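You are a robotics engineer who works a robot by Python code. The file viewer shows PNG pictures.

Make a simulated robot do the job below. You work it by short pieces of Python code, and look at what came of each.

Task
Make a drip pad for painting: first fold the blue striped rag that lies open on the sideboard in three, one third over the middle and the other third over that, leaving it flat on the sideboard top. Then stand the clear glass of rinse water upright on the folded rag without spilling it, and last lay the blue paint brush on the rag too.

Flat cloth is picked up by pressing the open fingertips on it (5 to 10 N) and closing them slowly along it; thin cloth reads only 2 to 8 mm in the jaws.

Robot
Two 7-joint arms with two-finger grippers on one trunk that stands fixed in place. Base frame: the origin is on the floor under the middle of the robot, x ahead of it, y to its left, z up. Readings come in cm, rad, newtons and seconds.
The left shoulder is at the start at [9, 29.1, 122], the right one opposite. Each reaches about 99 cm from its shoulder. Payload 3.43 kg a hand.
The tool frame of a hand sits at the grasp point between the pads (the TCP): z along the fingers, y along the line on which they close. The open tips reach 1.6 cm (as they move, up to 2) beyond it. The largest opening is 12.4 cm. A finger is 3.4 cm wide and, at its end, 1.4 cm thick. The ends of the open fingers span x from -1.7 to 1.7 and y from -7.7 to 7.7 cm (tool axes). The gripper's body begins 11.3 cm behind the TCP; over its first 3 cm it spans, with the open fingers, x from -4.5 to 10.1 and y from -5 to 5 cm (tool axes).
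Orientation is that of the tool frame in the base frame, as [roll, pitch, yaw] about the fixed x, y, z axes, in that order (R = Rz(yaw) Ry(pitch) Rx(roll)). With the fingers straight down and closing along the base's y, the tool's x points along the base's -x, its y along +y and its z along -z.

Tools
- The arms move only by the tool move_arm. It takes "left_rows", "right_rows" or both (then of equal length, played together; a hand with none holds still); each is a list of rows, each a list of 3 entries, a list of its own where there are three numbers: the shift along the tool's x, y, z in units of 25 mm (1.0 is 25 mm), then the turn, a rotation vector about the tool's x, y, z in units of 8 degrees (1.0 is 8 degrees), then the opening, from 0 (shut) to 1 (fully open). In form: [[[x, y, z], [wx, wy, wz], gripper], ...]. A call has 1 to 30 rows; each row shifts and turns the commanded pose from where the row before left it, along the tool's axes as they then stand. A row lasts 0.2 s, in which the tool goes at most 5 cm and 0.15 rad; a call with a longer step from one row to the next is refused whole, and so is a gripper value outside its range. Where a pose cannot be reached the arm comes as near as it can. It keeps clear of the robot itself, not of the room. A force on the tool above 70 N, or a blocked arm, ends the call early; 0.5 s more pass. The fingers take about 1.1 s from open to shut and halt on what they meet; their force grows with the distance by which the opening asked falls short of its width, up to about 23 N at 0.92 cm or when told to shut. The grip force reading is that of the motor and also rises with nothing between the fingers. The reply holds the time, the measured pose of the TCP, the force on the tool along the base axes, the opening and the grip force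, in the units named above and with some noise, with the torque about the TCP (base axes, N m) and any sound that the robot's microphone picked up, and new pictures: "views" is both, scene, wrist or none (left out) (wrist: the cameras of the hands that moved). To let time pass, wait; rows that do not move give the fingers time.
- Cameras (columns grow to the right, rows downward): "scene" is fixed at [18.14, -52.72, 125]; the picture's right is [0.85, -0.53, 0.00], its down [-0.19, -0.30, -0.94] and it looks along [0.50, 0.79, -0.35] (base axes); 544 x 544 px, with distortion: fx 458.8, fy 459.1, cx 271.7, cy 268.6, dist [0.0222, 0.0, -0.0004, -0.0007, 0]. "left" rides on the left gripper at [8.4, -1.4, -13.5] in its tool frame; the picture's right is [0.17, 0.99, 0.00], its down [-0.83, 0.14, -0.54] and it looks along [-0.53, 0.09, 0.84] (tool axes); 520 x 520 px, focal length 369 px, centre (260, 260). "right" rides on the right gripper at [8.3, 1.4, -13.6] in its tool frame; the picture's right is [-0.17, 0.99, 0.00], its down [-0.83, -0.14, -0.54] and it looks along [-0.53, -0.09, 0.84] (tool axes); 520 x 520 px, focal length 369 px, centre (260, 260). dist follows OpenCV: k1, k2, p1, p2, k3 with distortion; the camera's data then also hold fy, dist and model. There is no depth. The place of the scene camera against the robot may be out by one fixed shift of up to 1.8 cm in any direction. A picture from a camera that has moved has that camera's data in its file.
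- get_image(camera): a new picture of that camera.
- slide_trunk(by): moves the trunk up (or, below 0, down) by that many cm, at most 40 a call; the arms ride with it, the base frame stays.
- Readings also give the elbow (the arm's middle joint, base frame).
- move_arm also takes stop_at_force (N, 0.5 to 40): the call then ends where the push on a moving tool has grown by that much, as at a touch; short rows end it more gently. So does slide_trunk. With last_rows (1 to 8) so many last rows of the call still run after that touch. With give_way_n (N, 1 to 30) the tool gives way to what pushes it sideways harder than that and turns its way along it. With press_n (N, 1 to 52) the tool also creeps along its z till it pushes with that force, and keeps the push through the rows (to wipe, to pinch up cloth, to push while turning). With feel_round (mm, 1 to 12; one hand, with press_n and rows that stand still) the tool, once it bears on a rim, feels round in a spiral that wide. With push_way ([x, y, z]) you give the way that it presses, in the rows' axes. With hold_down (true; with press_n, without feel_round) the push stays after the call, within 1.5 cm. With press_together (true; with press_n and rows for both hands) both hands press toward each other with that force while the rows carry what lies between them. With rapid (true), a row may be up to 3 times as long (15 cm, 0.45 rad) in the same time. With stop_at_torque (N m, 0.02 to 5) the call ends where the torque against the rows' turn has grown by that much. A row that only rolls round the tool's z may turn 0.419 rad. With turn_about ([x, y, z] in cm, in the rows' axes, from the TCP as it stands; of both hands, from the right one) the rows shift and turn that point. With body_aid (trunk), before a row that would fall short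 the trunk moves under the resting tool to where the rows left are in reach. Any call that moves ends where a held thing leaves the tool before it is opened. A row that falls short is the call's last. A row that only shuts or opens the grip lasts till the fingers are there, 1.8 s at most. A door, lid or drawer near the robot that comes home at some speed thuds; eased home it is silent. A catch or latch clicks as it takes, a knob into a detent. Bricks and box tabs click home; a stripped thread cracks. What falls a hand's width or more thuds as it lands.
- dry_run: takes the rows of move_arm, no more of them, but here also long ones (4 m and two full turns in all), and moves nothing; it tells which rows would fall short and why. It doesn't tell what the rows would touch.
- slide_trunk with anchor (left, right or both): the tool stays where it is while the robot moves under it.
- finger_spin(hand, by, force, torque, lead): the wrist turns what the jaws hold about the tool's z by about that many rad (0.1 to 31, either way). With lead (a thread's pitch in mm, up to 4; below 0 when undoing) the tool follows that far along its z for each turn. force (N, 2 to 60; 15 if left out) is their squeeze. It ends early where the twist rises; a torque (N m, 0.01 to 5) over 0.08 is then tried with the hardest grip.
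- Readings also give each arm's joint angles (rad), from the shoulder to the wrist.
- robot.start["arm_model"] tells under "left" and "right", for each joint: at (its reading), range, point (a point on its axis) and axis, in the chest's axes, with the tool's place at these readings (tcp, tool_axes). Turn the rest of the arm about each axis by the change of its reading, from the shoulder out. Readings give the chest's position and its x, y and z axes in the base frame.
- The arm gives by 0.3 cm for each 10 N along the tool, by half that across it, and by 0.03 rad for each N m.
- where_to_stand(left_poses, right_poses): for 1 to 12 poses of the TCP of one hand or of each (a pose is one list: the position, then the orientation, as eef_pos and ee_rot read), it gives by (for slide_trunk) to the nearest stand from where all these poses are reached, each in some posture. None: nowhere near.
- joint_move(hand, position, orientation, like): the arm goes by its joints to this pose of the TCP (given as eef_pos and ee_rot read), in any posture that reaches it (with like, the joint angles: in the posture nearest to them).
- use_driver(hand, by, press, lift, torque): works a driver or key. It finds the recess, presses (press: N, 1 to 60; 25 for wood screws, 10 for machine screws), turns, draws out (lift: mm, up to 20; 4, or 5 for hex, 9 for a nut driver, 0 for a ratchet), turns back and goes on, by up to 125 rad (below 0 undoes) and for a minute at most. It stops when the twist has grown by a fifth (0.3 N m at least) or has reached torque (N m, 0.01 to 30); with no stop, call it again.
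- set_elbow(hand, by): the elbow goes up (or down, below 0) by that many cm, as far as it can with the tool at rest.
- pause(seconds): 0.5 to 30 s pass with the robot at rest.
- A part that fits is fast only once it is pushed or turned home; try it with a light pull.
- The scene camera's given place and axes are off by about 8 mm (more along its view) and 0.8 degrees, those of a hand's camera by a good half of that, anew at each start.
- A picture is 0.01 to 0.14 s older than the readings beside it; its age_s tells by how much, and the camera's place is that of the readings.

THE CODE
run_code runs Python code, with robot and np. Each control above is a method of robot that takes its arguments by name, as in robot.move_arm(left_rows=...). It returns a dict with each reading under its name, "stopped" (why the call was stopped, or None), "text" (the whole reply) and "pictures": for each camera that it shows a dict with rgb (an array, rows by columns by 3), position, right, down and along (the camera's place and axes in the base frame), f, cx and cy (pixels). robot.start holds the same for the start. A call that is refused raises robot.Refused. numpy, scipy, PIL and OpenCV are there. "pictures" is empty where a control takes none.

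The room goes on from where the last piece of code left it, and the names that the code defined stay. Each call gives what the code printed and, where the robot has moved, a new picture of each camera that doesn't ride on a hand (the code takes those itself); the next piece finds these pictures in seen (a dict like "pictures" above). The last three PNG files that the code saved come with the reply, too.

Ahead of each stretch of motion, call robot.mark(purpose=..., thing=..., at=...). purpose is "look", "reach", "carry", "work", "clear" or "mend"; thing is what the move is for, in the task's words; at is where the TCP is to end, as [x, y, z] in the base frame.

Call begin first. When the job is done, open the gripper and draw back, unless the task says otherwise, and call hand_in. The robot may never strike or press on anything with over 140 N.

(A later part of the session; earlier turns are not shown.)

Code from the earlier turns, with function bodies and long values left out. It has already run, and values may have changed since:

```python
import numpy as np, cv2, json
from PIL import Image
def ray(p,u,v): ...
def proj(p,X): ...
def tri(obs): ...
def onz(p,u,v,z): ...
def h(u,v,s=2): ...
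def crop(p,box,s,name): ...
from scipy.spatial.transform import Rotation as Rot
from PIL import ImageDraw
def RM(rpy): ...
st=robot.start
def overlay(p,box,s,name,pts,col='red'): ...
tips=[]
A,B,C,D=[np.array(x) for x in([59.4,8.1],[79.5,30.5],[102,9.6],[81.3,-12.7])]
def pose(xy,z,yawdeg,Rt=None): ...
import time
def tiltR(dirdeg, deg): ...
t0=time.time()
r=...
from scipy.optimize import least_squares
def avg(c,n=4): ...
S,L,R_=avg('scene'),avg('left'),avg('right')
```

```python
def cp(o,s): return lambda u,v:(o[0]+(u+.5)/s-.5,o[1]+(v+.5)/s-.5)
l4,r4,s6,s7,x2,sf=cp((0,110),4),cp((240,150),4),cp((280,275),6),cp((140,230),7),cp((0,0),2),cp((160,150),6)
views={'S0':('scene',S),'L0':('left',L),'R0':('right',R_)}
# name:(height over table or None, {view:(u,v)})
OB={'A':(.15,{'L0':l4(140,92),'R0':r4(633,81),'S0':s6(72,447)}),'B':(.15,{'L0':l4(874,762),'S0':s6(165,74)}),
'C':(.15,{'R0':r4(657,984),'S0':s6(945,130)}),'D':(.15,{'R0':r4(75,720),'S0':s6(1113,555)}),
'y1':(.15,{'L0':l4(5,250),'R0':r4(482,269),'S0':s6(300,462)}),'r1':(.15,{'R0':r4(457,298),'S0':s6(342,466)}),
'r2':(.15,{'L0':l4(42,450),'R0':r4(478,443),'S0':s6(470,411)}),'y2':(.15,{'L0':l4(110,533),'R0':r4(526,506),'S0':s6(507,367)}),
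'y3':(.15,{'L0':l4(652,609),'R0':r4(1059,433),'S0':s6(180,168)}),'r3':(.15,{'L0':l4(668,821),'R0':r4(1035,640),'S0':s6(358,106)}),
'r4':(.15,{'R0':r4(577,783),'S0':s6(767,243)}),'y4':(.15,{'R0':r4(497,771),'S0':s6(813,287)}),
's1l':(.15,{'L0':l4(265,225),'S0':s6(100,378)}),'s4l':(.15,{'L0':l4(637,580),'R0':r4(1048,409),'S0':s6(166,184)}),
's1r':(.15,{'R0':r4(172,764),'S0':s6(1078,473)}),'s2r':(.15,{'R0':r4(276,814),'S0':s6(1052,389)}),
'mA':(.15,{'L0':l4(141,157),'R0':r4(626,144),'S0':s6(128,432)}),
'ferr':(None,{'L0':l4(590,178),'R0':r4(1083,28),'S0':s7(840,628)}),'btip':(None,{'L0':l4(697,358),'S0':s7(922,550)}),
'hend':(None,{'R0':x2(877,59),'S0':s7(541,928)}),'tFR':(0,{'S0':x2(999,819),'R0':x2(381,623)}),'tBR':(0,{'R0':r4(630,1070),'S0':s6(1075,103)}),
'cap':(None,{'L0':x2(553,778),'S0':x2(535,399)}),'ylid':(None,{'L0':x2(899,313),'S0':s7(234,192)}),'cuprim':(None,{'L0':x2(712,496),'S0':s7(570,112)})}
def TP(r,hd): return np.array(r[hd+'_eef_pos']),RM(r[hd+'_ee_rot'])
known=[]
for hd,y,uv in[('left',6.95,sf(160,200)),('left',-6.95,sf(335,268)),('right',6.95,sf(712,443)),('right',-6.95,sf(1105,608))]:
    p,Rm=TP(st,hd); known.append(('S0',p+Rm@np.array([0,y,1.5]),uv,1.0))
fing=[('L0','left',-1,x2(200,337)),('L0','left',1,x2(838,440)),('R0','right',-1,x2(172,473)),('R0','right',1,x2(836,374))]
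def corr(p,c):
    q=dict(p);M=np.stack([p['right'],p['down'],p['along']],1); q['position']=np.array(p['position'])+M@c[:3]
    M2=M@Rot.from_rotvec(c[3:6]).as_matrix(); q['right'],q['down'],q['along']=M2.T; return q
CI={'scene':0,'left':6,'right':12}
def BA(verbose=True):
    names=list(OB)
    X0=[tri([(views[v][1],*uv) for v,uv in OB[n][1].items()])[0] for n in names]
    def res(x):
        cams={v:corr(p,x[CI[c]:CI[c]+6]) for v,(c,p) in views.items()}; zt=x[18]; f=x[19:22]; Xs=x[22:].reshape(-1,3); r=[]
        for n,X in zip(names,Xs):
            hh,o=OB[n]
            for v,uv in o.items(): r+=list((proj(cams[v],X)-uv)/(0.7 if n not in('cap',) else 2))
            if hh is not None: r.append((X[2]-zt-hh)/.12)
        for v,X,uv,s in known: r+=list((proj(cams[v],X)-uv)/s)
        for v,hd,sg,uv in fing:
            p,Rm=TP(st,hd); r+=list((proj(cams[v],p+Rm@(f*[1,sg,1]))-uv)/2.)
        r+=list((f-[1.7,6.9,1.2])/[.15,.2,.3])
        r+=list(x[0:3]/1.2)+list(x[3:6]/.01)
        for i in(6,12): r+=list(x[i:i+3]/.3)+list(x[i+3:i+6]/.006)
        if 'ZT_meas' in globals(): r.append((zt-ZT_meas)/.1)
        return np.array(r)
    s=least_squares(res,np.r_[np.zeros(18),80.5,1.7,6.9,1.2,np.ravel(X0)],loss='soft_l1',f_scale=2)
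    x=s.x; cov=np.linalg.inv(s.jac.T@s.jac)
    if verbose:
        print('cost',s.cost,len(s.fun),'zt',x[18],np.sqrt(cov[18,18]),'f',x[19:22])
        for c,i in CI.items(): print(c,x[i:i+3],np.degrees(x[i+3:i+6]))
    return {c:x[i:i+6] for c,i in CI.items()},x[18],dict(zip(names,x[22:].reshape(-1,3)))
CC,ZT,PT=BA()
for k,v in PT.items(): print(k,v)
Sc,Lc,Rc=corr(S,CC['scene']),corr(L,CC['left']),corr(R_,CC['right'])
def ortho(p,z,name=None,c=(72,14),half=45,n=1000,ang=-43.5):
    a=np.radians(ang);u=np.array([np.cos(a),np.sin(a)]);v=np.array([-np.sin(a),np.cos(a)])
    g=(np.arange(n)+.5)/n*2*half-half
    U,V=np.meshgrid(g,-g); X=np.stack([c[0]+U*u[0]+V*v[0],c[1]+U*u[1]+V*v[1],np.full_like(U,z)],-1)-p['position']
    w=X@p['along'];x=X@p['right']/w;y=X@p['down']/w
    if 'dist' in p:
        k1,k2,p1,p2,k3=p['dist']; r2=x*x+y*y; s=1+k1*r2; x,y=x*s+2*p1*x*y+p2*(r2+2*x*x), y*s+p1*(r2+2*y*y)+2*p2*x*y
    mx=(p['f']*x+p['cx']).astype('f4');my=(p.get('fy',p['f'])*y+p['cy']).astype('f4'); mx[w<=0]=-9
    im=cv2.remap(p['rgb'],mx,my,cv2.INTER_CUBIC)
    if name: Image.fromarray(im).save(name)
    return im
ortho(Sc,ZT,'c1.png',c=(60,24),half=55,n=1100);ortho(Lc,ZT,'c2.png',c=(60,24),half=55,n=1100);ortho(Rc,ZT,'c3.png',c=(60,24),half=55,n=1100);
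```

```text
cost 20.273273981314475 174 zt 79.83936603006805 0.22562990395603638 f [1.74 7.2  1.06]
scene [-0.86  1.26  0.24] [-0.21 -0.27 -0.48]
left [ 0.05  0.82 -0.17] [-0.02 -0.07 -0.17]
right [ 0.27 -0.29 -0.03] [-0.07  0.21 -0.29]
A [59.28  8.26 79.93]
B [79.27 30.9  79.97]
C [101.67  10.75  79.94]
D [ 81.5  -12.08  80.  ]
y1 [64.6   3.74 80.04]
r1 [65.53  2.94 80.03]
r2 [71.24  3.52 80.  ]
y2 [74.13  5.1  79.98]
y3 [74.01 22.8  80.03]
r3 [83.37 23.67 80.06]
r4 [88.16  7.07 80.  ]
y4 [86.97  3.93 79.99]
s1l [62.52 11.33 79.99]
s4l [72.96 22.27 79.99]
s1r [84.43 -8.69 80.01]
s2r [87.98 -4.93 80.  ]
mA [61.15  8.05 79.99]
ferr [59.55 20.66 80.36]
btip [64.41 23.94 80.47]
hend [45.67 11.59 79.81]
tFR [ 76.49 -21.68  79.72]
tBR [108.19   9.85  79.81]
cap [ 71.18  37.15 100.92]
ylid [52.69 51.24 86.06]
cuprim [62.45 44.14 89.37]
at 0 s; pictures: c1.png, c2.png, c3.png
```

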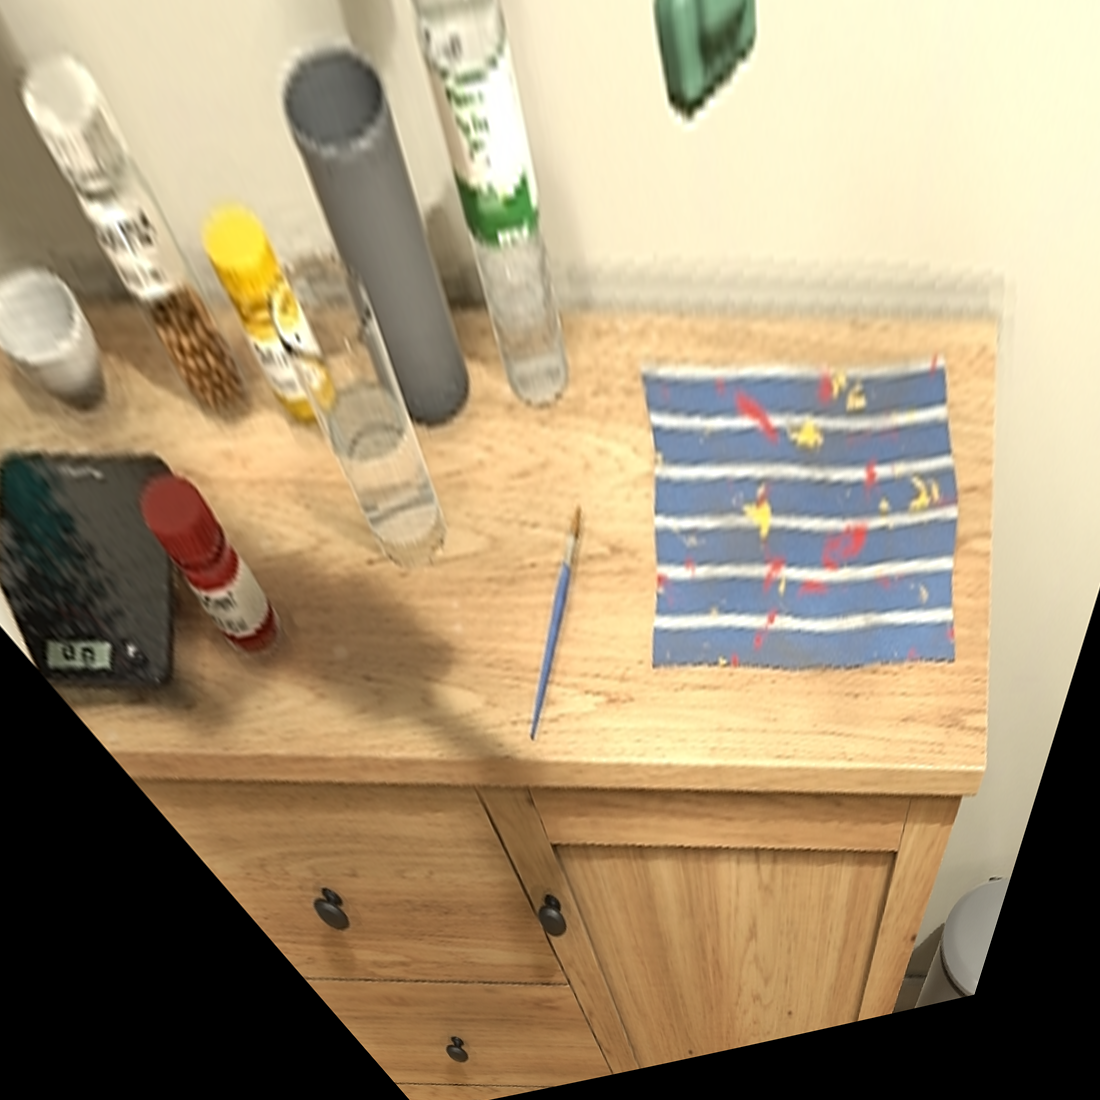

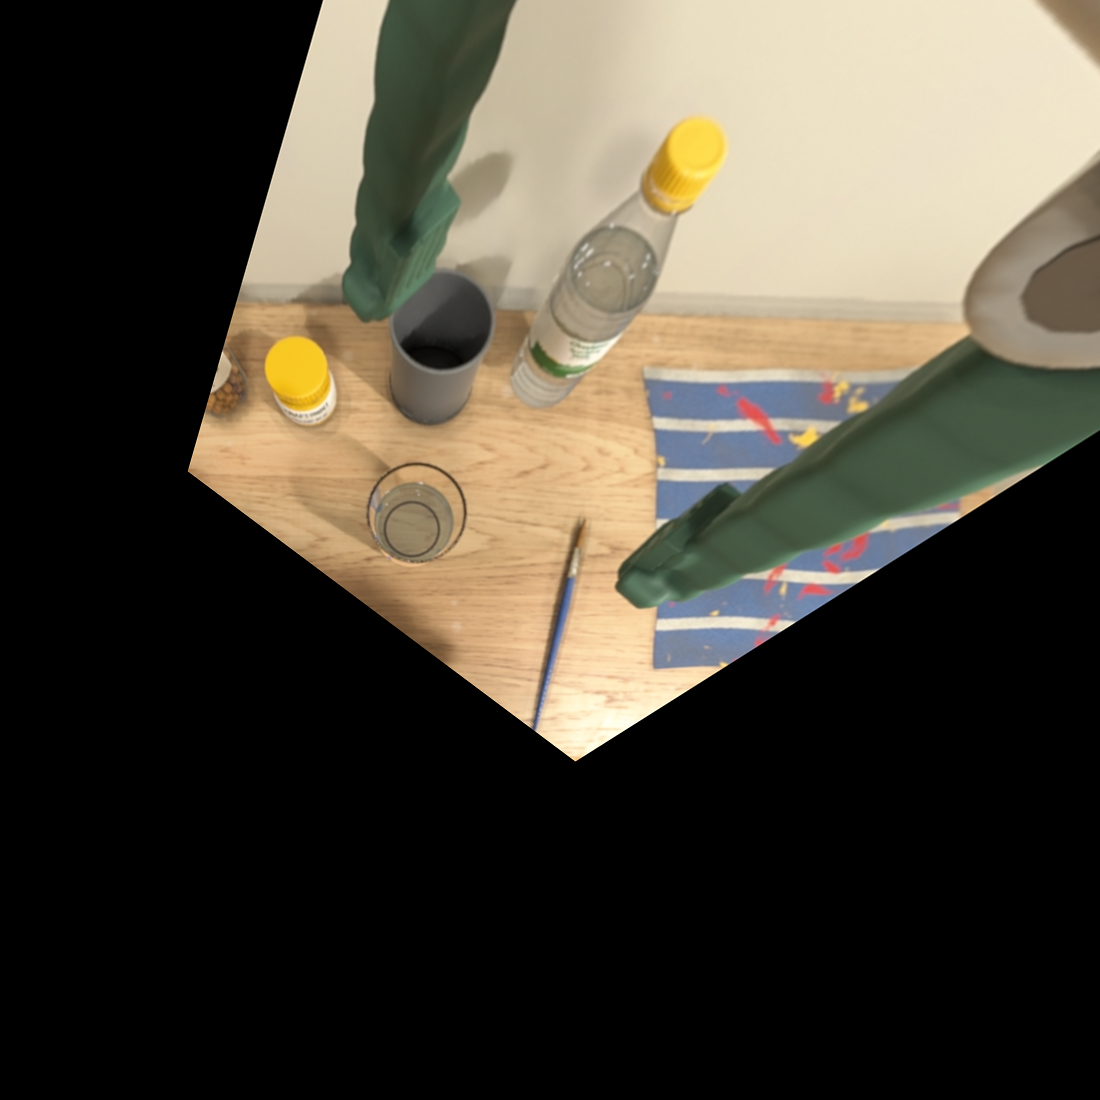

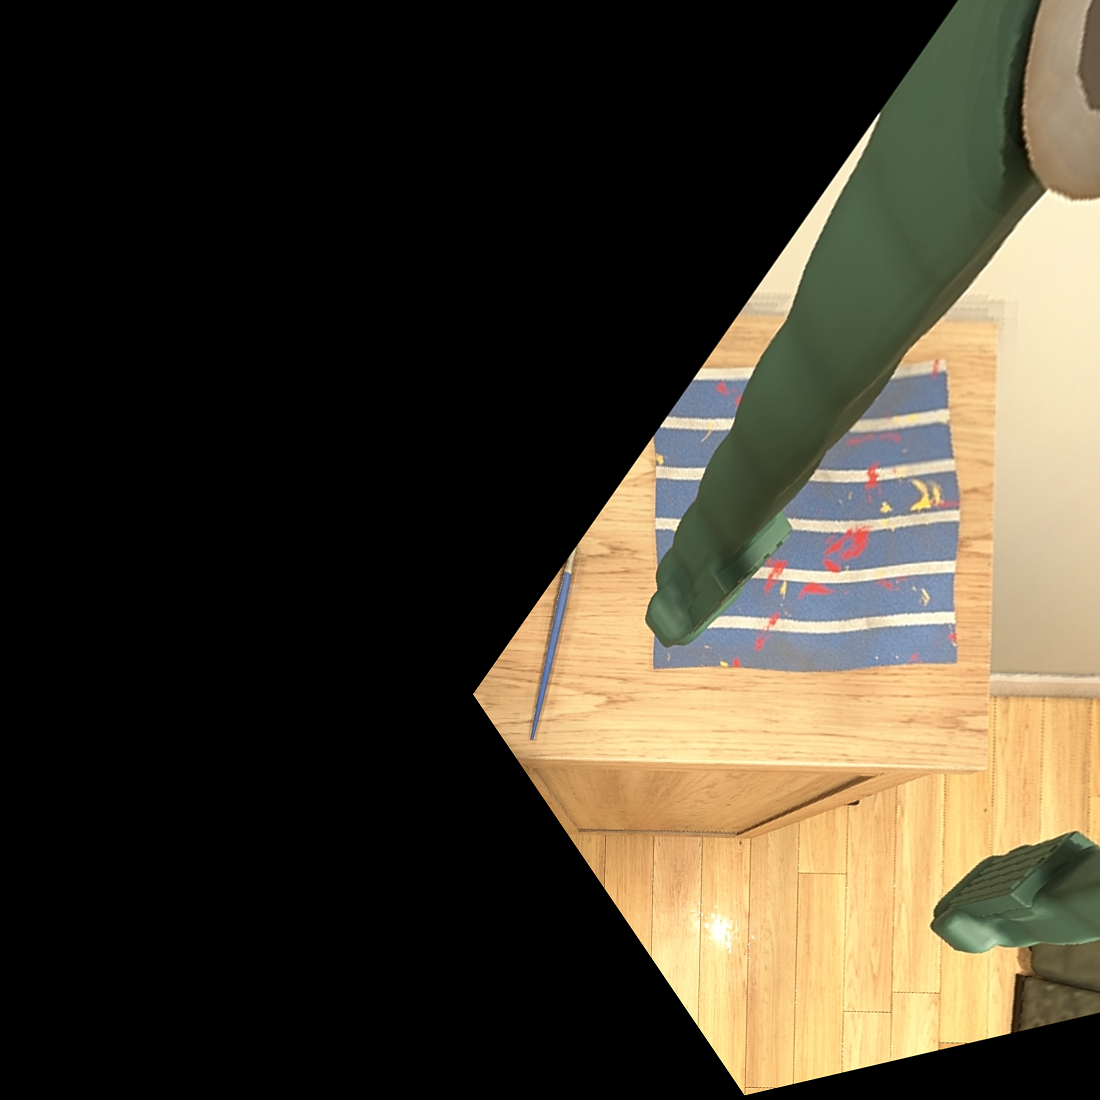

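```python
AM=st['arm_model']
def skew(a): return np.array([[0,-a[2],a[1]],[a[2],0,-a[0]],[-a[1],a[0],0]])
def rod(a,t):
    K=skew(a);return np.eye(3)+np.sin(t)*K+(1-np.cos(t))*K@K
MD={}
for hd in('left','right'):
    m=AM[hd]; ax=np.array(m['axis']);ax/=np.linalg.norm(ax,axis=1)[:,None]
    MD[hd]=dict(at=np.array(m['at']),rng=np.array(m['range']),pt=np.array(m['point']),ax=ax,tcp=np.array(m['tcp']),T=np.array(m['tool_axes']).T)
def chest_of(r): return np.array(r['chest position']),np.array(r['chest axes']).T
def fk(hd,q,ch):
    m=MD[hd];Rm=ch[1].copy();t=ch[0].copy();P=[];Ax=[]
    for i in range(7):
        P.append(Rm@m['pt'][i]+t);Ax.append(Rm@m['ax'][i])
        Ri=rod(m['ax'][i],q[i]-m['at'][i]); t=t+Rm@(m['pt'][i]-Ri@m['pt'][i]); Rm=Rm@Ri
    return Rm@m['tcp']+t,Rm@m['T'],np.array(P),np.array(Ax)
CH0=chest_of(st)
for hd in('left','right'):
    p,Rm,Pj,_=fk(hd,st[hd+'_joint angles'],CH0);print(p,Rm.round(2).tolist(),Pj)
    p,Rm,Pj,Ax=fk(hd,np.zeros(7),(np.zeros(3),np.eye(3)));print('zero',p,Rm.round(2).tolist(),Pj,Ax)
def ik(hd,p,Rm,ch,q0,it=80,marg=0.03):
    q=np.array(q0,float);rg=MD[hd]['rng'];lo,hi=rg[:,0]+marg,rg[:,1]-marg
    for _ in range(it):
        pc,Rc_,Pj,Ax=fk(hd,q,ch); e=np.r_[(p-pc)/30,Rot.from_matrix(Rm@Rc_.T).as_rotvec()]
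        if np.linalg.norm(e)<1e-3: break
        J=np.r_[np.cross(Ax,pc-Pj).T/30,Ax.T]; fr=np.ones(7,bool)
        for k in range(3):
            Jf=J*fr; dq=Jf.T@np.linalg.solve(Jf@Jf.T+2e-3*np.eye(6),e)
            bad=((q<=lo+1e-6)&(dq<0))|((q>=hi-1e-6)&(dq>0))
            if not bad.any(): break
            fr&=~bad
        q=np.clip(q+dq*min(1,.3/np.abs(dq).max()) if np.abs(dq).max()>0 else q,lo,hi)
    pc,Rc_,Pj,Ax=fk(hd,q,ch)
    return q,np.linalg.norm(p-pc),np.linalg.norm(Rot.from_matrix(Rm@Rc_.T).as_rotvec())
for yaw in(180,):
  for tl in (0,30,50):
    out=[]
    for x in range(70,124,4):
        r=robot.where_to_stand(left_poses=[pose((x,29),82,yaw,tiltR(0,tl))]); out.append((x,r['by']))
    print(yaw,tl,out)
```

```text
[ 53.02  32.57 107.7 ] [[-1.0, 0.0, 0.0], [0.0, 1.0, -0.0], [-0.0, -0.0, -1.0]] [[  8.97  21.58 122.01]
 [  8.97  29.08 122.01]
 [ 15.48  36.88 127.47]
 [ 33.06  52.95 140.46]
 [ 49.66  30.83 139.29]
 [ 52.98  32.59 132.2 ]
 [ 53.    32.59 126.7 ]]
zero [  1.98  29.1  -98.51] [[-1.0, -0.0, -0.0], [-0.0, 1.0, 0.0], [0.0, 0.0, -1.0]] [[  2.    21.6    0.  ]
 [  2.    29.1    0.  ]
 [  2.    29.1  -11.54]
 [  5.2   29.1  -38.48]
 [  2.    29.11 -65.98]
 [  2.    29.11 -74.01]
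 [  1.99  29.11 -79.51]] [[ 0. -1.  0.]
 [ 1.  0.  0.]
 [-0. -0.  1.]
 [ 0. -1. -0.]
 [ 1.  0. -0.]
 [ 0. -1. -0.]
 [ 0. -0.  1.]]
[ 50.74  -7.14 108.49] [[-1.0, 0.0, 0.0], [0.0, 1.0, 0.0], [-0.0, 0.0, -1.0]] [[  8.98 -21.63 122.01]
 [  8.98 -29.12 122.01]
 [ 16.71 -30.76 130.42]
 [ 36.21 -31.85 149.25]
 [ 45.63  -7.85 139.21]
 [ 50.67  -7.19 132.98]
 [ 50.69  -7.18 127.49]]
zero [  1.99 -29.11 -98.49] [[-1.0, 0.0, -0.0], [0.0, 1.0, -0.0], [0.0, -0.0, -1.0]] [[  2.   -21.61   0.  ]
 [  2.   -29.1    0.  ]
 [  2.   -29.1  -11.54]
 [  5.22 -29.1  -38.48]
 [  2.   -29.11 -65.96]
 [  2.01 -29.11 -74.  ]
 [  2.   -29.11 -79.49]] [[ 0. -1.  0.]
 [-1.  0.  0.]
 [-0. -0. -1.]
 [-0. -1.  0.]
 [-1.  0.  0.]
 [-0. -1.  0.]
 [-0. -0. -1.]]
180 0 [(70, -10.0), (74, -20.0), (78, -20.0), (82, -20.0), (86, None), (90, None), (94, None), (98, None), (102, None), (106, None), (110, None), (114, None), (118, None), (122, None)]
180 30 [(70, 0.0), (74, 0.0), (78, 0.0), (82, -10.0), (86, -30.0), (90, -30.0), (94, -30.0), (98, -30.0), (102, None), (106, None), (110, None), (114, None), (118, None), (122, None)]
180 50 [(70, 0.0), (74, 0.0), (78, 0.0), (82, 0.0), (86, -10.0), (90, -20.0), (94, -30.0), (98, -30.0), (102, -30.0), (106, None), (110, None), (114, None), (118, None), (122, None)]
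at 0 s; pictures: scene
```

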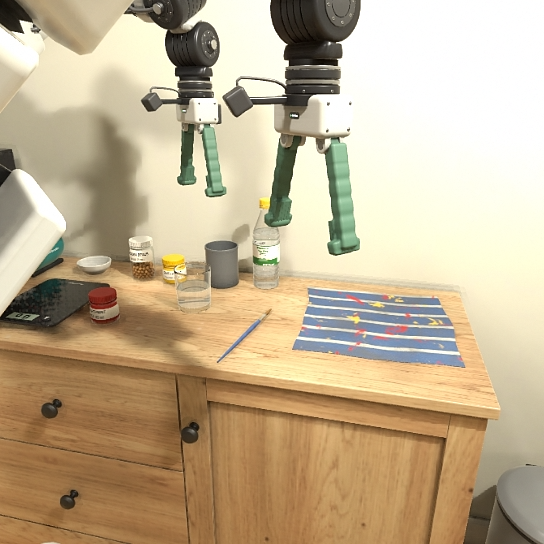

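```python
O=np.array([80.8,8.7]); a=np.radians(-43.5); U=np.array([np.cos(a),np.sin(a),0]); V=np.array([-np.sin(a),np.cos(a),0]); Z=np.array([0,0,1.])
def W(u,v,hh=0): return np.array([O[0],O[1],ZT])+u*U+v*V+hh*Z
def uv(X): d=np.array(X)-W(0,0); return np.array([d@U,d@V,d[2]])
for k in('A','B','C','D','hend','ferr','btip','tFR','tBR','cap','cuprim'): print(k,uv(PT[k]))
Rc=corr(avg('right',8),CC['right'])
def grid(im,half,c=(0,0),step=5):
    im=Image.fromarray(im);d=ImageDraw.Draw(im);n=im.width;s=n/(2*half)
    for g in range(-80,81,step):
        x=(g-c[0]+half)*s;y=(half-(g-c[1]))*s
        if 0<=x<n: d.line((x,0,x,10),fill='black');d.text((x+2,10),str(g),fill='black')
        if 0<=y<n: d.line((0,y,10,y),fill='black');d.text((12,y-5),str(g),fill='black')
        for g2 in range(-80,81,step):
            y2=(half-(g2-c[1]))*s
            if 0<=x<n and 0<=y2<n: d.ellipse((x-1.5,y2-1.5,x+1.5,y2+1.5),fill='lime')
    return im
def top(p,name,c=(0,0),half=20,hh=.15,n=1000):
    im=ortho(p,ZT+hh,None,c=W(*c)[:2],half=half,n=n); grid(im,half,c).save(name); return im
im=top(Rc,'c1.png',half=18,n=1080)
Image.fromarray(im).resize((1080,1080)).crop((0,700,1080,1040)).resize((1080,1020),Image.BICUBIC).save('c2.png')
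```

```text
A [-15.31 -15.13   0.09]
B [-16.39  15.06   0.13]
C [13.73 15.85  0.1 ]
D [ 14.81 -14.59   0.16]
hend [-27.47 -22.08  -0.03]
ferr [-23.65  -5.95   0.52]
btip [-22.38  -0.23   0.63]
tFR [ 17.79 -25.    -0.12]
tBR [19.08 19.69 -0.03]
cap [-26.57  14.01  21.08]
cuprim [-37.7   13.07   9.53]
at 0 s; pictures: c1.png, c2.png
```

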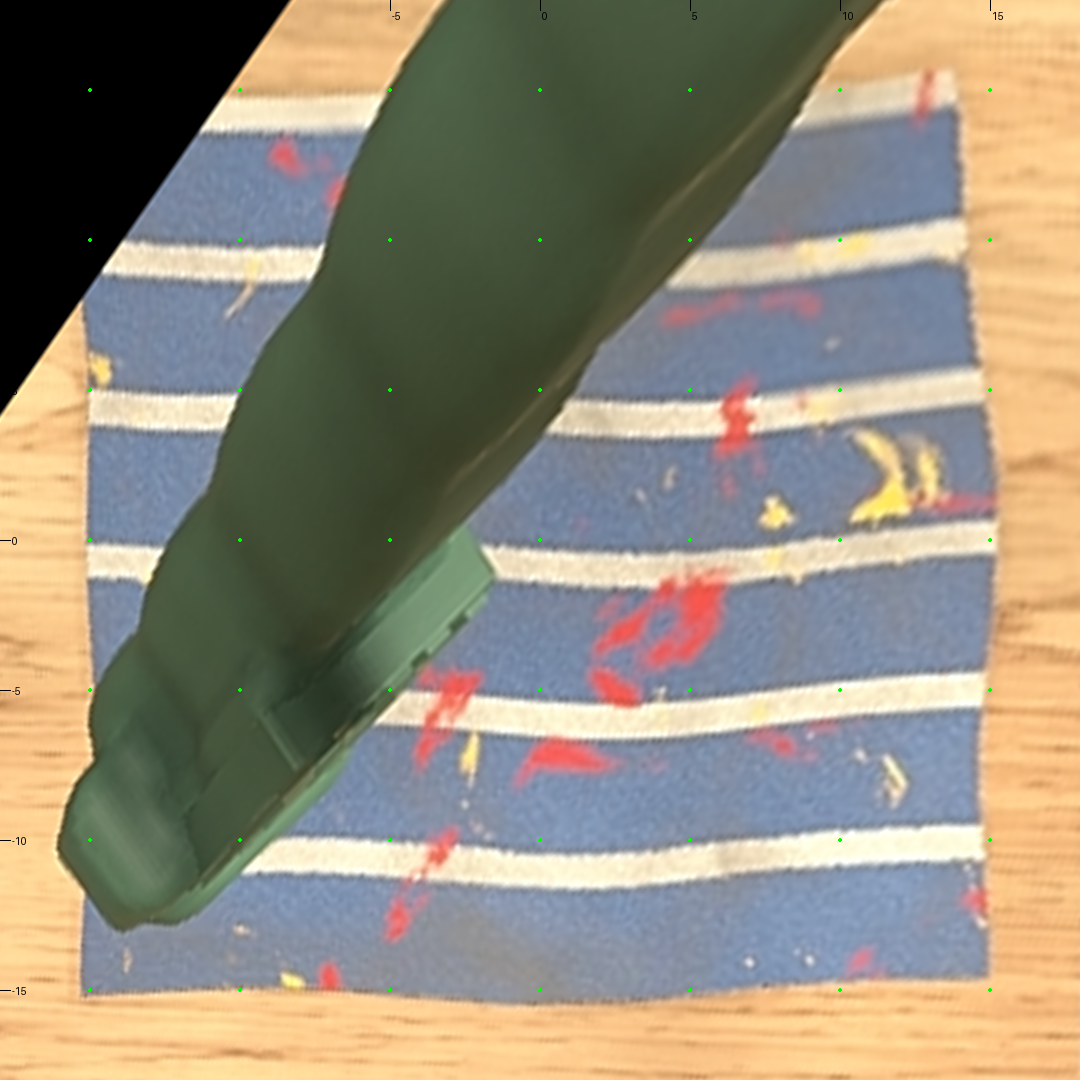

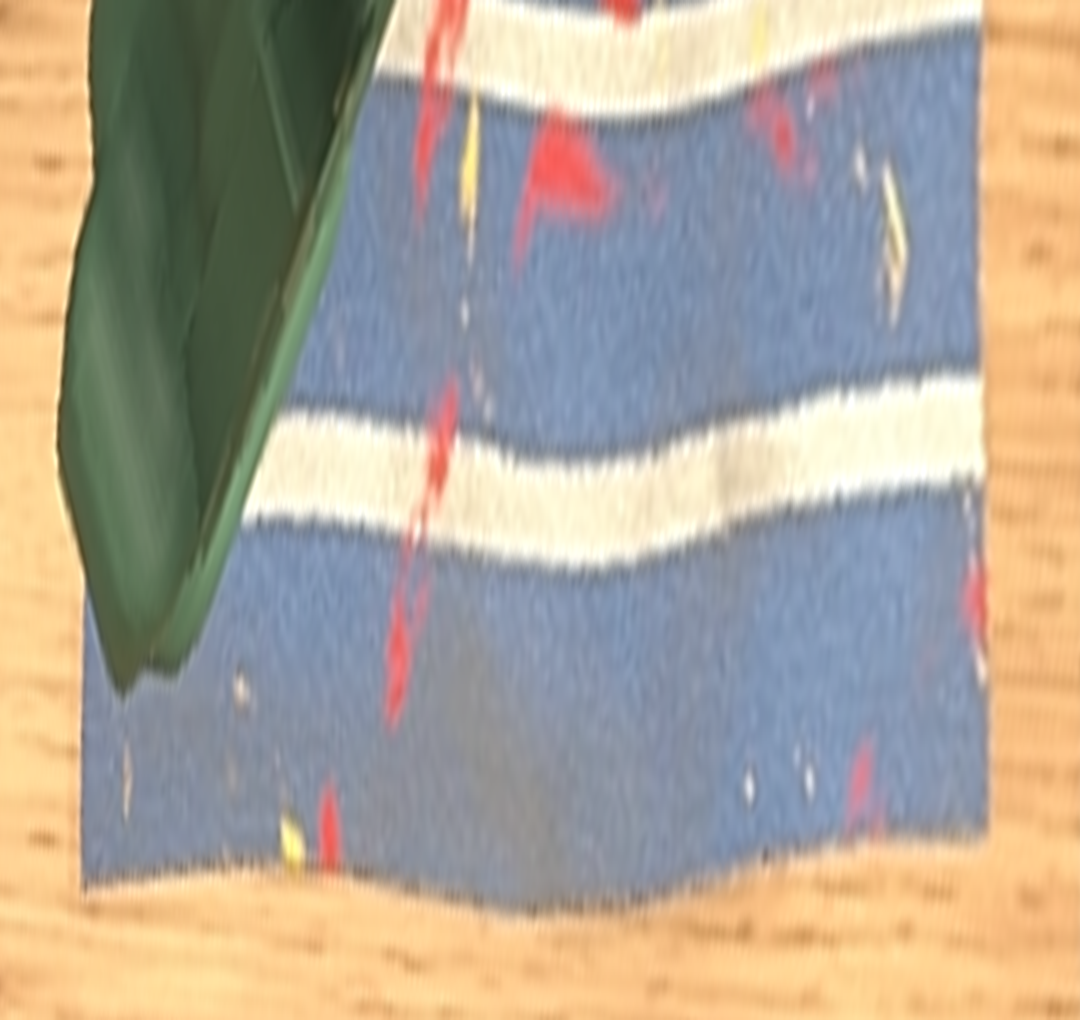

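```python
from scipy import ndimage as ndi
im=ortho(Rc,ZT+.15,None,c=O,half=18,n=1080).astype(float)
sig=im[...,0]-im[...,2]
def trace(v0,u0,u1,sgn):
    out=[]
    for x in range(int((u0+18)*30),int((u1+18)*30),3):
        y0=int((18-v0)*30); col=ndi.gaussian_filter1d(sig[y0-22:y0+22,x-3:x+4].mean(1),2); g=np.gradient(col)*sgn
        k=np.argmax(g[3:-3])+3; w=np.clip(g[max(k-6,0):k+7],0,None)**2; kk=(w*np.arange(max(k-6,0),min(k+7,44))).sum()/w.sum()
        out.append((x/30-18,18-(y0-22+kk)/30))
    return np.array(out)
img=Image.new('RGB',(1280,1000),'white');d=ImageDraw.Draw(img)
for i,(v0,u0,sg) in enumerate([(-15.05,-15,1),(-11.15,-9.5,-1),(-10.05,-9,1),(-6.1,-5,-1),(-5,-4,1)]):
    t=trace(v0,u0,14.6,sg); d.line([((u+16)*40,100+i*190-(v-v0)*170) for u,v in t],fill='blue')
for g in range(-15,16,1): d.line(((g+16)*40,0,(g+16)*40,1000),fill=(225,225,225) if g%5 else (150,150,150))
img.save('c1.png')
```

```text
at 0 s; pictures: c1.png
```

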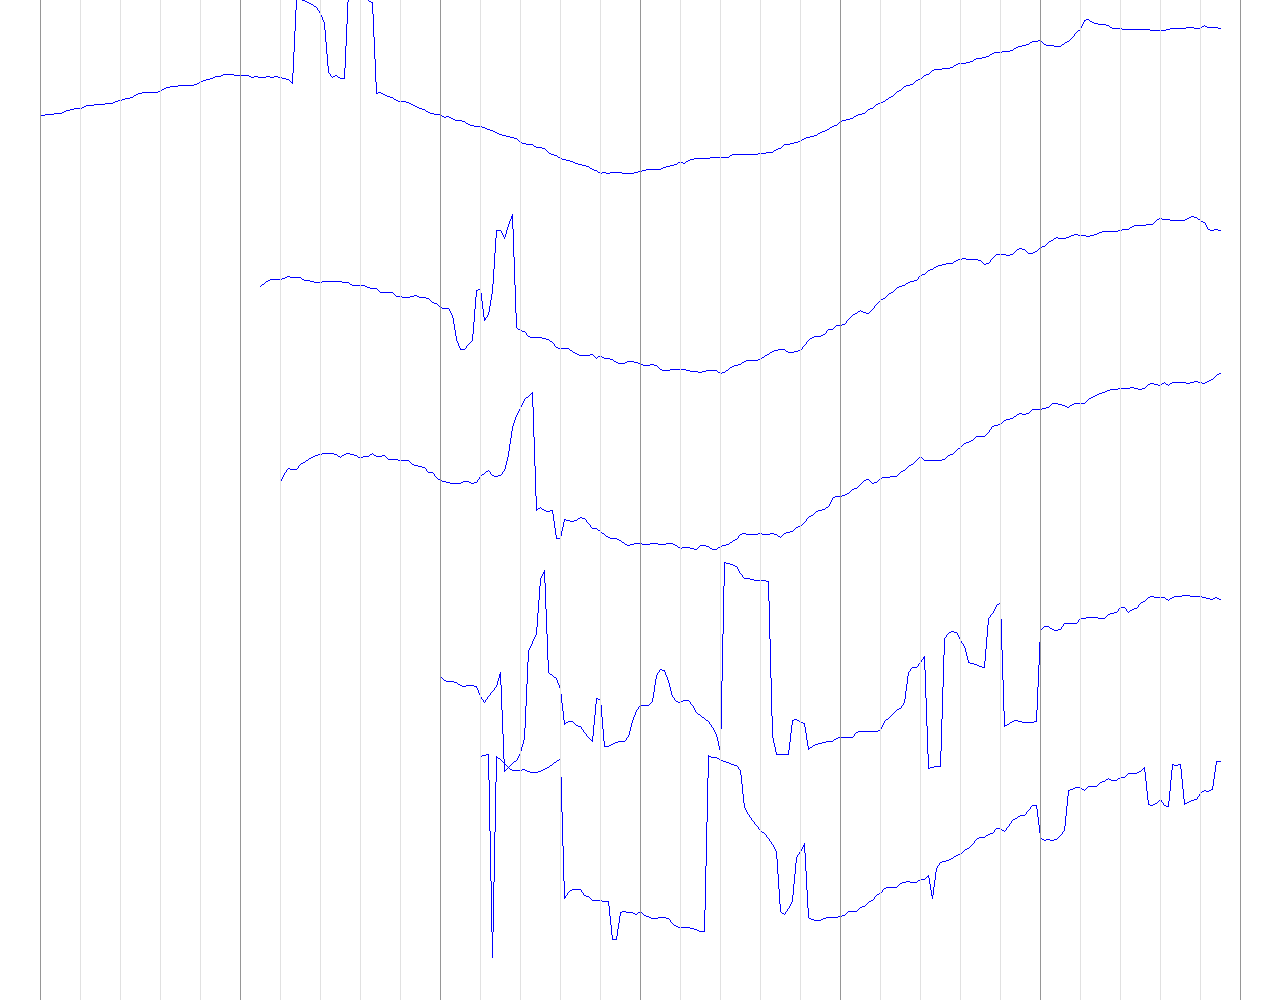

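```python
from scipy.spatial.transform import Slerp
from scipy.interpolate import CubicSpline, PchipInterpolator
last=dict(st)
def ori(tilt,yaw=46.5):   # camera on the robot's side; fingers lean by tilt toward heading yaw
    return tiltR(yaw,tilt)@Rot.from_euler('z',yaw,degrees=True).as_matrix()@np.diag([-1,1,-1.])
def cur(hd): return TP(last,hd)
def to_rows(p,Rm,poses):
    rows=[]
    for q,Rq,g in poses:
        rows.append([list(map(float,Rm.T@(q-p)/2.5)),list(map(float,Rot.from_matrix(Rm.T@Rq).as_rotvec()/np.radians(8))),float(np.clip(g,0,1))]); p,Rm=q,Rq
    return rows
def path(way,n,ease=True):  # way: list of (p,R,g) incl. start; smooth curve through them
    ps=np.array([w[0] for w in way]);Rs=Rot.from_matrix([w[1] for w in way]);gs=np.array([w[2] for w in way])
    d=np.maximum(np.linalg.norm(np.diff(ps,axis=0),axis=1),30*(Rs[:-1].inv()*Rs[1:]).magnitude())+1e-3
    s=np.r_[0,np.cumsum(d)]/d.sum(); t=np.arange(1,n+1)/n
    if ease: t=.55*t+.45*(1-np.cos(np.pi*t))/2
    t=np.clip(t,0,s[-1])
    f=PchipInterpolator(s,ps) if len(way)>2 else (lambda t: ps[0]+np.outer(t,ps[1]-ps[0]))
    return list(zip(f(t),Slerp(s,Rs)(t).as_matrix(),np.interp(t,s,gs)))
def show(r):
    for hd in('left','right'):
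        p,Rm=TP(r,hd); z=Rm[:,2]
        print(hd,'uvh',uv(p),'tilt v %.1f u %.1f'%(np.degrees(np.arctan2(z@V,-z[2])),np.degrees(np.arcsin(z@U))),'F',r[hd+'_wrist_force'],'w',r[hd+'_gripper_width'],'gf',r[hd+'_gripper_force'],'q',r[hd+'_joint angles'],'el',r[hd+'_elbow'])
    print('t',r['clock'],'stopped',r['stopped'],'chest',r.get('chest position'),r.get('trunk travel left (down, up)'))
def mk(Lp=None,Rp=None):
    kw={}
    if Lp is not None: kw['left_rows']=to_rows(*cur('left'),Lp)
    if Rp is not None: kw['right_rows']=to_rows(*cur('right'),Rp)
    return kw
def go(Lp=None,Rp=None,**k):
    global last
    r=robot.move_arm(**mk(Lp,Rp),**k); last={**last,**r}; show(last)
    extra=[l for l in r['text'].split('\n') if not l.startswith(('left_','right_','clock','chest','trunk travel'))]
    if extra: print(extra)
    return r
def dry(Lp=None,Rp=None): print(robot.dry_run(**mk(Lp,Rp))['text'])
def sim(hd,poses,ch=None,q=None,every=3):
    ch=ch or chest_of(last); q=np.array(last[hd+'_joint angles']) if q is None else q
    for i,(p,Rm,g) in enumerate(poses):
        q,e1,e2=ik(hd,p,Rm,ch,q,marg=0.0)
        if i%every==every-1 or i==len(poses)-1: print(hd,i,q,'err %.2f %.3f'%(e1,e2),'elbow',fk(hd,q,ch)[2][3])
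    return q
G=6/12.4
Lp=path([(*cur('left'),1),(W(-10.6,-16,24),ori(45),G)],12)
Rp=path([(*cur('right'),1),(W(10.4,-16,24),ori(45),G)],12)
dry(Lp,Rp); qL=sim('left',Lp); qR=sim('right',Rp)
```

```text
left hand would fall short: row 3, 4, 5, 6, 7, 8, 9, 10, 11, 12 (row 3: joint 5, 7 at its end (1 is at the shoulder); short by 0.3 cm and 0.017 rad; the last pose is in reach with the trunk moved by 20.0 cm; with body_aid the robot looks for a place from which the rows are in reach)
right hand would fall short: row 1, 2, 3, 4, 5, 6, 7, 8, 9, 10, 11, 12 (row 1: joint 1, 7 at its end (1 is at the shoulder); short by 1.2 cm and 0.052 rad; another posture of the arm reaches the last pose; with body_aid the robot looks for a place from which the rows are in reach)
left 2 [ 2.75  0.62 -1.89  1.97 -1.47  0.32  3.  ] err 0.32 0.013 elbow [ 36.55  49.07 140.2 ]
left 5 [ 2.7   0.31 -1.95  1.62 -1.47  0.3   3.  ] err 5.79 0.241 elbow [ 41.17  38.11 141.3 ]
left 8 [ 2.67 -0.4  -2.57  0.83 -1.47  0.83  3.  ] err 9.77 0.372 elbow [ 40.14  12.44 137.58]
left 11 [ 2.6  -0.4  -2.57  0.68 -1.47  0.78  3.  ] err 13.09 0.461 elbow [ 41.17  12.44 135.33]
right 2 [ 2.97  0.16 -2.17  1.93 -0.83  0.42 -3.  ] err 2.38 0.105 elbow [ 36.11 -32.52 149.27]
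right 5 [ 2.97  0.05 -2.36  1.95 -0.61  0.06 -3.  ] err 5.44 0.283 elbow [ 36.54 -28.74 149.05]
right 8 [ 2.97 -0.15 -2.57  1.92 -0.43 -0.25 -3.  ] err 7.64 0.452 elbow [ 36.36 -21.75 148.22]
right 11 [ 2.97 -0.2  -2.57  1.97 -0.5  -0.48 -3.  ] err 10.83 0.569 elbow [ 36.07 -19.79 147.9 ]
at 0 s; pictures: scene
```

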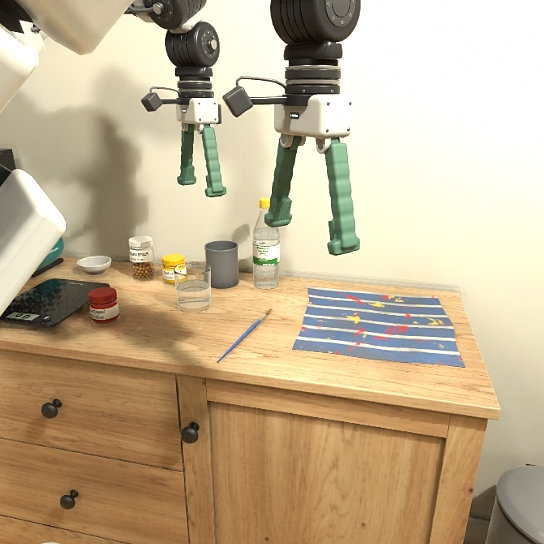

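```python
def ori(tilt,yaw=46.5,flip=True):
    return tiltR(yaw,tilt)@Rot.from_euler('z',yaw-(180 if flip else 0),degrees=True).as_matrix()@np.diag([-1,1,-1.])
def chest(x,z,pitch): return np.array([x,0,z]),Rot.from_euler('y',pitch,degrees=True).as_matrix()
rng=np.random.default_rng(0)
def allsol(hd,p,Rm,ch,n=40):
    rg=MD[hd]['rng'];out=[]
    for i in range(n):
        q,e1,e2=ik(hd,p,Rm,ch,rng.uniform(rg[:,0],rg[:,1]),it=60)
        if e1<.1 and e2<.01: out.append(q)
    return np.array(out)
def marg(hd,q): rg=MD[hd]['rng']; return np.minimum(q-rg[:,0],rg[:,1]-q).min(-1)
CHg=chest(9,108,45)
for hd,u in(('left',-9.5),('right',9.5)):
    for nm,v,hh,t in[('pick1',-13,2.5,45),('pick1',-13,2.5,30),('pull',-28,7,30),('pull',-28,7,45),('rel1',-12,4,0),('rel1',-12,4,-20),('pick2',-3,2.5,25),('pick2',-3,2.5,0),('rel2',-21,4,45),('rel2',-21,4,70)]:
        s=allsol(hd,W(u,v,hh),ori(t),CHg,30)
        if len(s)==0: print(hd,nm,t,'none');continue
        up=s[s[:,2]<0]; dn=s[s[:,2]>=0]
        txt=''
        for grp in(up,dn):
            if len(grp):
                b=grp[np.argmax(marg(hd,grp))]; txt+=' | J3 %.1f..%.1f best %s m %.2f el %s'%(grp[:,2].min(),grp[:,2].max(),b,marg(hd,b),fk(hd,b,CHg)[2][3].round(0))
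        print(hd,nm,t,txt)
```

```text
left pick1 45 none
left pick1 30  | J3 -2.2..-2.1 best [ 2.88 -0.26 -2.22  1.44 -1.28  0.26  0.81] m 0.09 el [ 43.  17. 123.]
left pull 30 none
left pull 45 none
left rel1 0  | J3 -2.2..-1.9 best [ 2.74  0.04 -1.98  1.24 -1.32  0.49  0.43] m 0.14 el [ 47.  28. 120.]
left rel1 -20  | J3 -2.5..-1.9 best [ 2.83  0.05 -2.37  1.21 -0.74  1.01  0.6 ] m 0.14 el [ 46.  29. 122.]
left pick2 25  | J3 -2.2..-2.0 best [ 2.8  -0.08 -2.23  1.29 -1.27  0.24  0.53] m 0.17 el [ 46.  24. 121.]
left pick2 0  | J3 -2.0..-2.0 best [ 2.63  0.05 -1.97  0.93 -1.44  0.45  0.09] m 0.03 el [ 48.  28. 116.]
left rel2 45 none
left rel2 70 none
right pick1 45  | J3 -2.5..-0.4 best [ 2.28  0.52 -1.49  1.48 -0.83 -0.15 -1.51] m 0.64 el [ 45. -45. 104.] | J3 0.0..0.0 best [ 1.68 -0.37  0.03  1.33  1.44 -1.74  1.14] m 0.03 el [ 40. -15.  87.]
right pick1 30  | J3 -1.9..-0.2 best [ 2.6   0.31 -1.92  1.28 -0.84  0.18 -1.29] m 0.37 el [ 47. -38. 115.] | J3 0.0..0.1 best [ 1.64 -0.33  0.04  1.37  0.23 -1.82  2.29] m 0.07 el [ 40. -17.  85.]
right pull 30  | J3 -2.1..-1.2 best [ 2.58  0.72 -1.64  1.78 -1.1   0.04 -1.28] m 0.36 el [ 41. -52. 113.] | J3 0.9..2.0 best [-0.88  2.47  2.    1.73 -1.44 -0.13 -1.38] m 0.03 el [ 42. -51. 105.]
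right pull 45  | J3 -2.3..-0.7 best [ 2.38  0.9  -1.5   1.94 -0.88 -0.12 -1.38] m 0.57 el [ 37. -57. 108.] | J3 0.5..2.1 best [-0.88  2.25  1.82  1.93 -0.98 -0.15 -1.41] m 0.27 el [ 37. -57. 105.]
right rel1 0  | J3 -0.2..-0.1 best [ 2.08 -0.3  -0.08  0.6  -0.03 -1.91  2.67] m 0.10 el [ 47. -17. 100.]
right rel1 -20 none
right pick2 25  | J3 -0.2..-0.2 best [ 2.31 -0.21 -0.21  0.07 -0.9  -1.01 -2.79] m 0.03 el [ 48. -20. 108.] | J3 0.0..0.1 best [ 1.98 -0.32  0.11  0.68 -0.38 -1.52  2.93] m 0.07 el [ 46. -17.  96.]
right pick2 0 none
right rel2 45  | J3 -2.4..-0.1 best [ 2.42  0.72 -1.65  1.76 -0.75 -0.13 -1.39] m 0.55 el [ 41. -52. 108.] | J3 0.1..2.0 best [-0.74  2.42  1.51  1.75 -0.76 -0.13 -1.39] m 0.15 el [ 41. -52. 108.]
right rel2 70  | J3 -2.5..-0.4 best [ 1.5   0.69 -0.64  1.84 -0.69 -0.31 -2.03] m 0.67 el [ 33. -52.  85.] | J3 0.2..1.3 best [-0.9   2.25  1.34  1.87 -0.04 -0.2  -1.67] m 0.25 el [ 37. -57. 103.]
at 0 s; pictures: none, as the robot has not moved
```

```python
Lp=path([(*cur('left'),1),(W(-10.8,-14,24),ori(10),G)],21)
Rp=path([(*cur('right'),1),(W(10.4,-17,24),ori(38),G)],21)
print([round(float(max(np.linalg.norm(r[1]) for r in rows)*np.radians(8)),3) for rows in mk(Lp,Rp).values()])
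dry(Lp,Rp); qL=sim('left',Lp); qR=sim('right',Rp)
for pitch in(38,48):
  CHg=chest(8.5,111,pitch); print('pitch',pitch)
  for hd,u,seq in(('left',-8.5,[(-13.5,2,15),(-20,5,5),(-27,7,-5),(-20,12,-15),(-10,4,-25),(-1,2,-10),(-10,12,10),(-20,4,20)]),('right',8.5,[(-13,2.5,40),(-20,5,40),(-27,7,35),(-20,12,25),(-10,4,10),(-1,2.5,32),(-10,12,45),(-20,4,65)])):
    q=qL if hd=='left' else qR
    for v,hh,t in seq:
        q,e1,e2=ik(hd,W(u,v,hh),ori(t),CHg,q,it=300); print(hd,v,hh,t,q,'err %.2f %.3f'%(e1,e2))
```

```text
[0.14, 0.142]
every row is in reach
left 2 [ 2.81  0.66 -2.02  1.88 -1.43  0.49  2.46] err 0.03 0.000 elbow [ 34.99  50.24 141.15]
left 5 [ 2.79  0.53 -2.03  1.82 -1.4   0.5   2.19] err 0.00 0.000 elbow [ 37.28  46.13 141.98]
left 8 [ 2.77  0.39 -2.05  1.73 -1.36  0.51  1.86] err 0.00 0.000 elbow [ 39.33  40.95 142.7 ]
left 11 [ 2.76  0.24 -2.08  1.64 -1.31  0.52  1.49] err 0.00 0.000 elbow [ 40.66  35.38 143.15]
left 14 [ 2.76  0.1  -2.12  1.54 -1.25  0.54  1.14] err 0.00 0.000 elbow [ 41.18  30.24 143.27]
left 17 [ 2.76 -0.01 -2.16  1.46 -1.19  0.57  0.85] err 0.02 0.001 elbow [ 41.15  26.13 143.14]
left 20 [ 2.76 -0.08 -2.2   1.39 -1.14  0.6   0.64] err 0.01 0.000 elbow [ 40.94  23.3  142.88]
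right 2 [ 2.9   0.2  -2.1   1.78 -0.96  0.68 -2.87] err 0.00 0.000 elbow [ 37.72 -34.08 147.32]
right 5 [ 2.81  0.28 -2.09  1.7  -0.95  0.65 -2.66] err 0.00 0.000 elbow [ 39.38 -37.1  144.44]
right 8 [ 2.71  0.37 -2.04  1.63 -0.92  0.59 -2.39] err 0.00 0.000 elbow [ 40.7  -40.4  140.92]
right 11 [ 2.61  0.45 -1.97  1.57 -0.89  0.48 -2.08] err 0.00 0.000 elbow [ 41.51 -43.19 137.32]
right 14 [ 2.52  0.5  -1.9   1.54 -0.85  0.34 -1.77] err 0.00 0.000 elbow [ 42.06 -44.81 134.28]
right 17 [ 2.45  0.51 -1.85  1.5  -0.83  0.21 -1.5 ] err 0.00 0.000 elbow [ 42.59 -45.22 132.12]
right 20 [ 2.41  0.5  -1.82  1.47 -0.82  0.11 -1.31] err 0.01 0.001 elbow [ 43.1  -44.91 130.8 ]
pitch 38
left -13.5 2 15 [ 2.69 -0.17 -2.25  1.36 -1.1   0.4   0.72] err 0.01 0.000
left -20 5 5 [ 2.72 -0.13 -2.13  1.4  -1.1   0.52  0.76] err 0.00 0.000
left -27 7 -5 [ 2.71 -0.11 -2.    1.43 -1.08  0.6   0.83] err 0.00 0.000
left -20 12 -15 [ 2.74  0.01 -2.07  1.27 -1.07  0.85  0.6 ] err 0.00 0.000
left -10 4 -25 [ 2.54  0.02 -2.32  0.92 -0.96  1.1   0.32] err 0.01 0.000
left -1 2 -10 [ 2.54 -0.05 -2.51  0.81 -0.92  1.02  0.27] err 0.02 0.000
left -10 12 10 [ 2.82 -0.1  -2.24  1.25 -1.17  0.63  0.52] err 0.00 0.000
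left -20 4 20 [ 2.74 -0.28 -2.16  1.42 -1.22  0.37  0.85] err 0.00 0.000
right -13 2.5 40 [ 2.33  0.44 -1.83  1.44 -0.68 -0.03 -1.35] err 0.00 0.000
right -20 5 40 [ 2.39  0.62 -1.82  1.69 -0.73 -0.08 -1.31] err 0.01 0.000
right -27 7 35 [ 2.48  0.74 -1.82  1.84 -0.86 -0.03 -1.26] err 0.00 0.000
right -20 12 25 [ 2.59  0.42 -1.83  1.46 -1.07  0.22 -1.26] err 0.00 0.000
right -10 4 10 [ 2.4  -0.3  -2.5   0.35 -1.04  0.97 -1.44] err 0.01 0.000
right -1 2.5 32 [ 2.24 -0.32 -1.92  0.06 -0.96  0.52 -1.74] err 0.01 0.000
right -10 12 45 [ 2.36 -0.1  -1.09  0.06 -1.32  0.05 -2.3 ] err 4.94 0.208
right -20 4 65 [ 2.01  0.19 -0.54  0.06 -1.33  0.15 -2.97] err 10.75 0.376
pitch 48
left -13.5 2 15 [ 2.86 -0.16 -2.23  1.35 -1.13  0.39  0.7 ] err 0.02 0.000
left -20 5 5 [ 2.89 -0.13 -2.11  1.38 -1.13  0.51  0.74] err 0.00 0.000
left -27 7 -5 [ 2.88 -0.11 -1.98  1.41 -1.11  0.59  0.81] err 0.00 0.000
left -20 12 -15 [ 2.9   0.   -2.05  1.24 -1.11  0.85  0.56] err 0.00 0.000
left -10 4 -25 [ 2.71  0.   -2.31  0.89 -1.    1.11  0.28] err 0.01 0.001
left -1 2 -10 [ 2.7  -0.06 -2.51  0.77 -0.96  1.04  0.23] err 0.02 0.000
left -10 12 10 [ 2.94 -0.08 -2.13  1.19 -1.31  0.55  0.43] err 0.00 0.000
left -20 4 20 [ 2.85 -0.25 -2.07  1.38 -1.33  0.3   0.79] err 0.00 0.000
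right -13 2.5 40 [ 2.48  0.44 -1.78  1.43 -0.72 -0.04 -1.37] err 0.00 0.000
right -20 5 40 [ 2.54  0.62 -1.77  1.68 -0.76 -0.08 -1.33] err 0.01 0.000
right -27 7 35 [ 2.63  0.74 -1.77  1.83 -0.9  -0.03 -1.27] err 0.00 0.000
right -20 12 25 [ 2.74  0.42 -1.78  1.44 -1.1   0.21 -1.28] err 0.00 0.000
right -10 4 10 [ 2.58 -0.31 -2.53  0.34 -1.    1.   -1.41] err 0.01 0.000
right -1 2.5 32 [ 2.41 -0.32 -1.99  0.06 -0.93  0.58 -1.69] err 0.00 0.000
right -10 12 45 [ 2.53 -0.09 -1.04  0.06 -1.32 -0.   -2.31] err 4.78 0.204
right -20 4 65 [ 2.19  0.19 -0.53  0.06 -1.33  0.14 -2.97] err 10.66 0.373
at 0 s; pictures: scene
```

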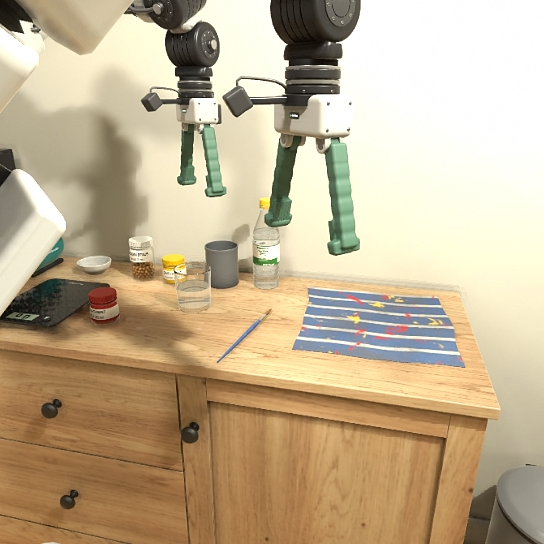

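```python
robot.mark(purpose='reach',thing='blue striped rag',at=list(map(float,W(10.4,-17,12))))
go(Lp,Rp)
V1={'L':avg('left',2),'R':avg('right',2)}
r=robot.slide_trunk(by=-12); last={**last,**r}; show(last); print(last['chest axes'])
V2={'L':avg('left',3),'R':avg('right',3),'S':avg('scene',2)}
def side(ims,name,s=1.5):
    im=np.concatenate([cv2.resize(i,None,fx=s,fy=s,interpolation=cv2.INTER_CUBIC) for i in ims],1); Image.fromarray(im).save(name)
side([V1['L']['rgb'],V1['R']['rgb']],'c1.png'); side([V2['L']['rgb'],V2['R']['rgb']],'c2.png')
```

```text
left uvh [-10.85 -14.05  24.12] tilt v 10.1 u -0.0 F [0.4, 0.1, 0.2] w 6.0 gf 0.1 q [2.683, -0.045, -2.063, 1.354, -1.3, 0.497, 0.571] el [42.54, 24.6, 140.78]
right uvh [ 10.53 -17.15  24.25] tilt v 38.1 u -0.0 F [0.2, 0.5, -0.5] w 6.01 gf 0.0 q [2.368, 0.511, -1.745, 1.463, -0.874, 0.087, -1.34] el [43.13, -45.2, 129.7]
t 5.4 stopped None chest [7.29, -0.03, 123.06] [-37.5, 21.6]
["left joints allow a turn about the tool's z of: [0.175, -2.443]", "right joints allow a turn about the tool's z of: [4.712, -2.094]"]
left uvh [-10.74 -14.02  12.19] tilt v 10.1 u 0.2 F [0.2, -0.1, -0.4] w 6.0 gf 0.1 q [2.693, 0.014, -1.88, 1.408, -1.459, 0.36, 0.579] el [45.83, 26.77, 126.84]
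right uvh [ 10.42 -17.08  12.23] tilt v 38.0 u 0.1 F [-0.7, -0.1, -0.4] w 6.01 gf 0.1 q [2.236, 0.538, -1.342, 1.51, -1.145, -0.108, -1.445] el [46.01, -46.07, 111.12]
t 7.5 stopped None chest [9.55, 0.03, 111.62] [-25.5, 33.6]
[[0.7908, -0.0001, -0.612], [0.0, 1.0, -0.0001], [0.612, 0.0001, 0.7908]]
at 8 s; pictures: scene, c1.png, c2.png
```

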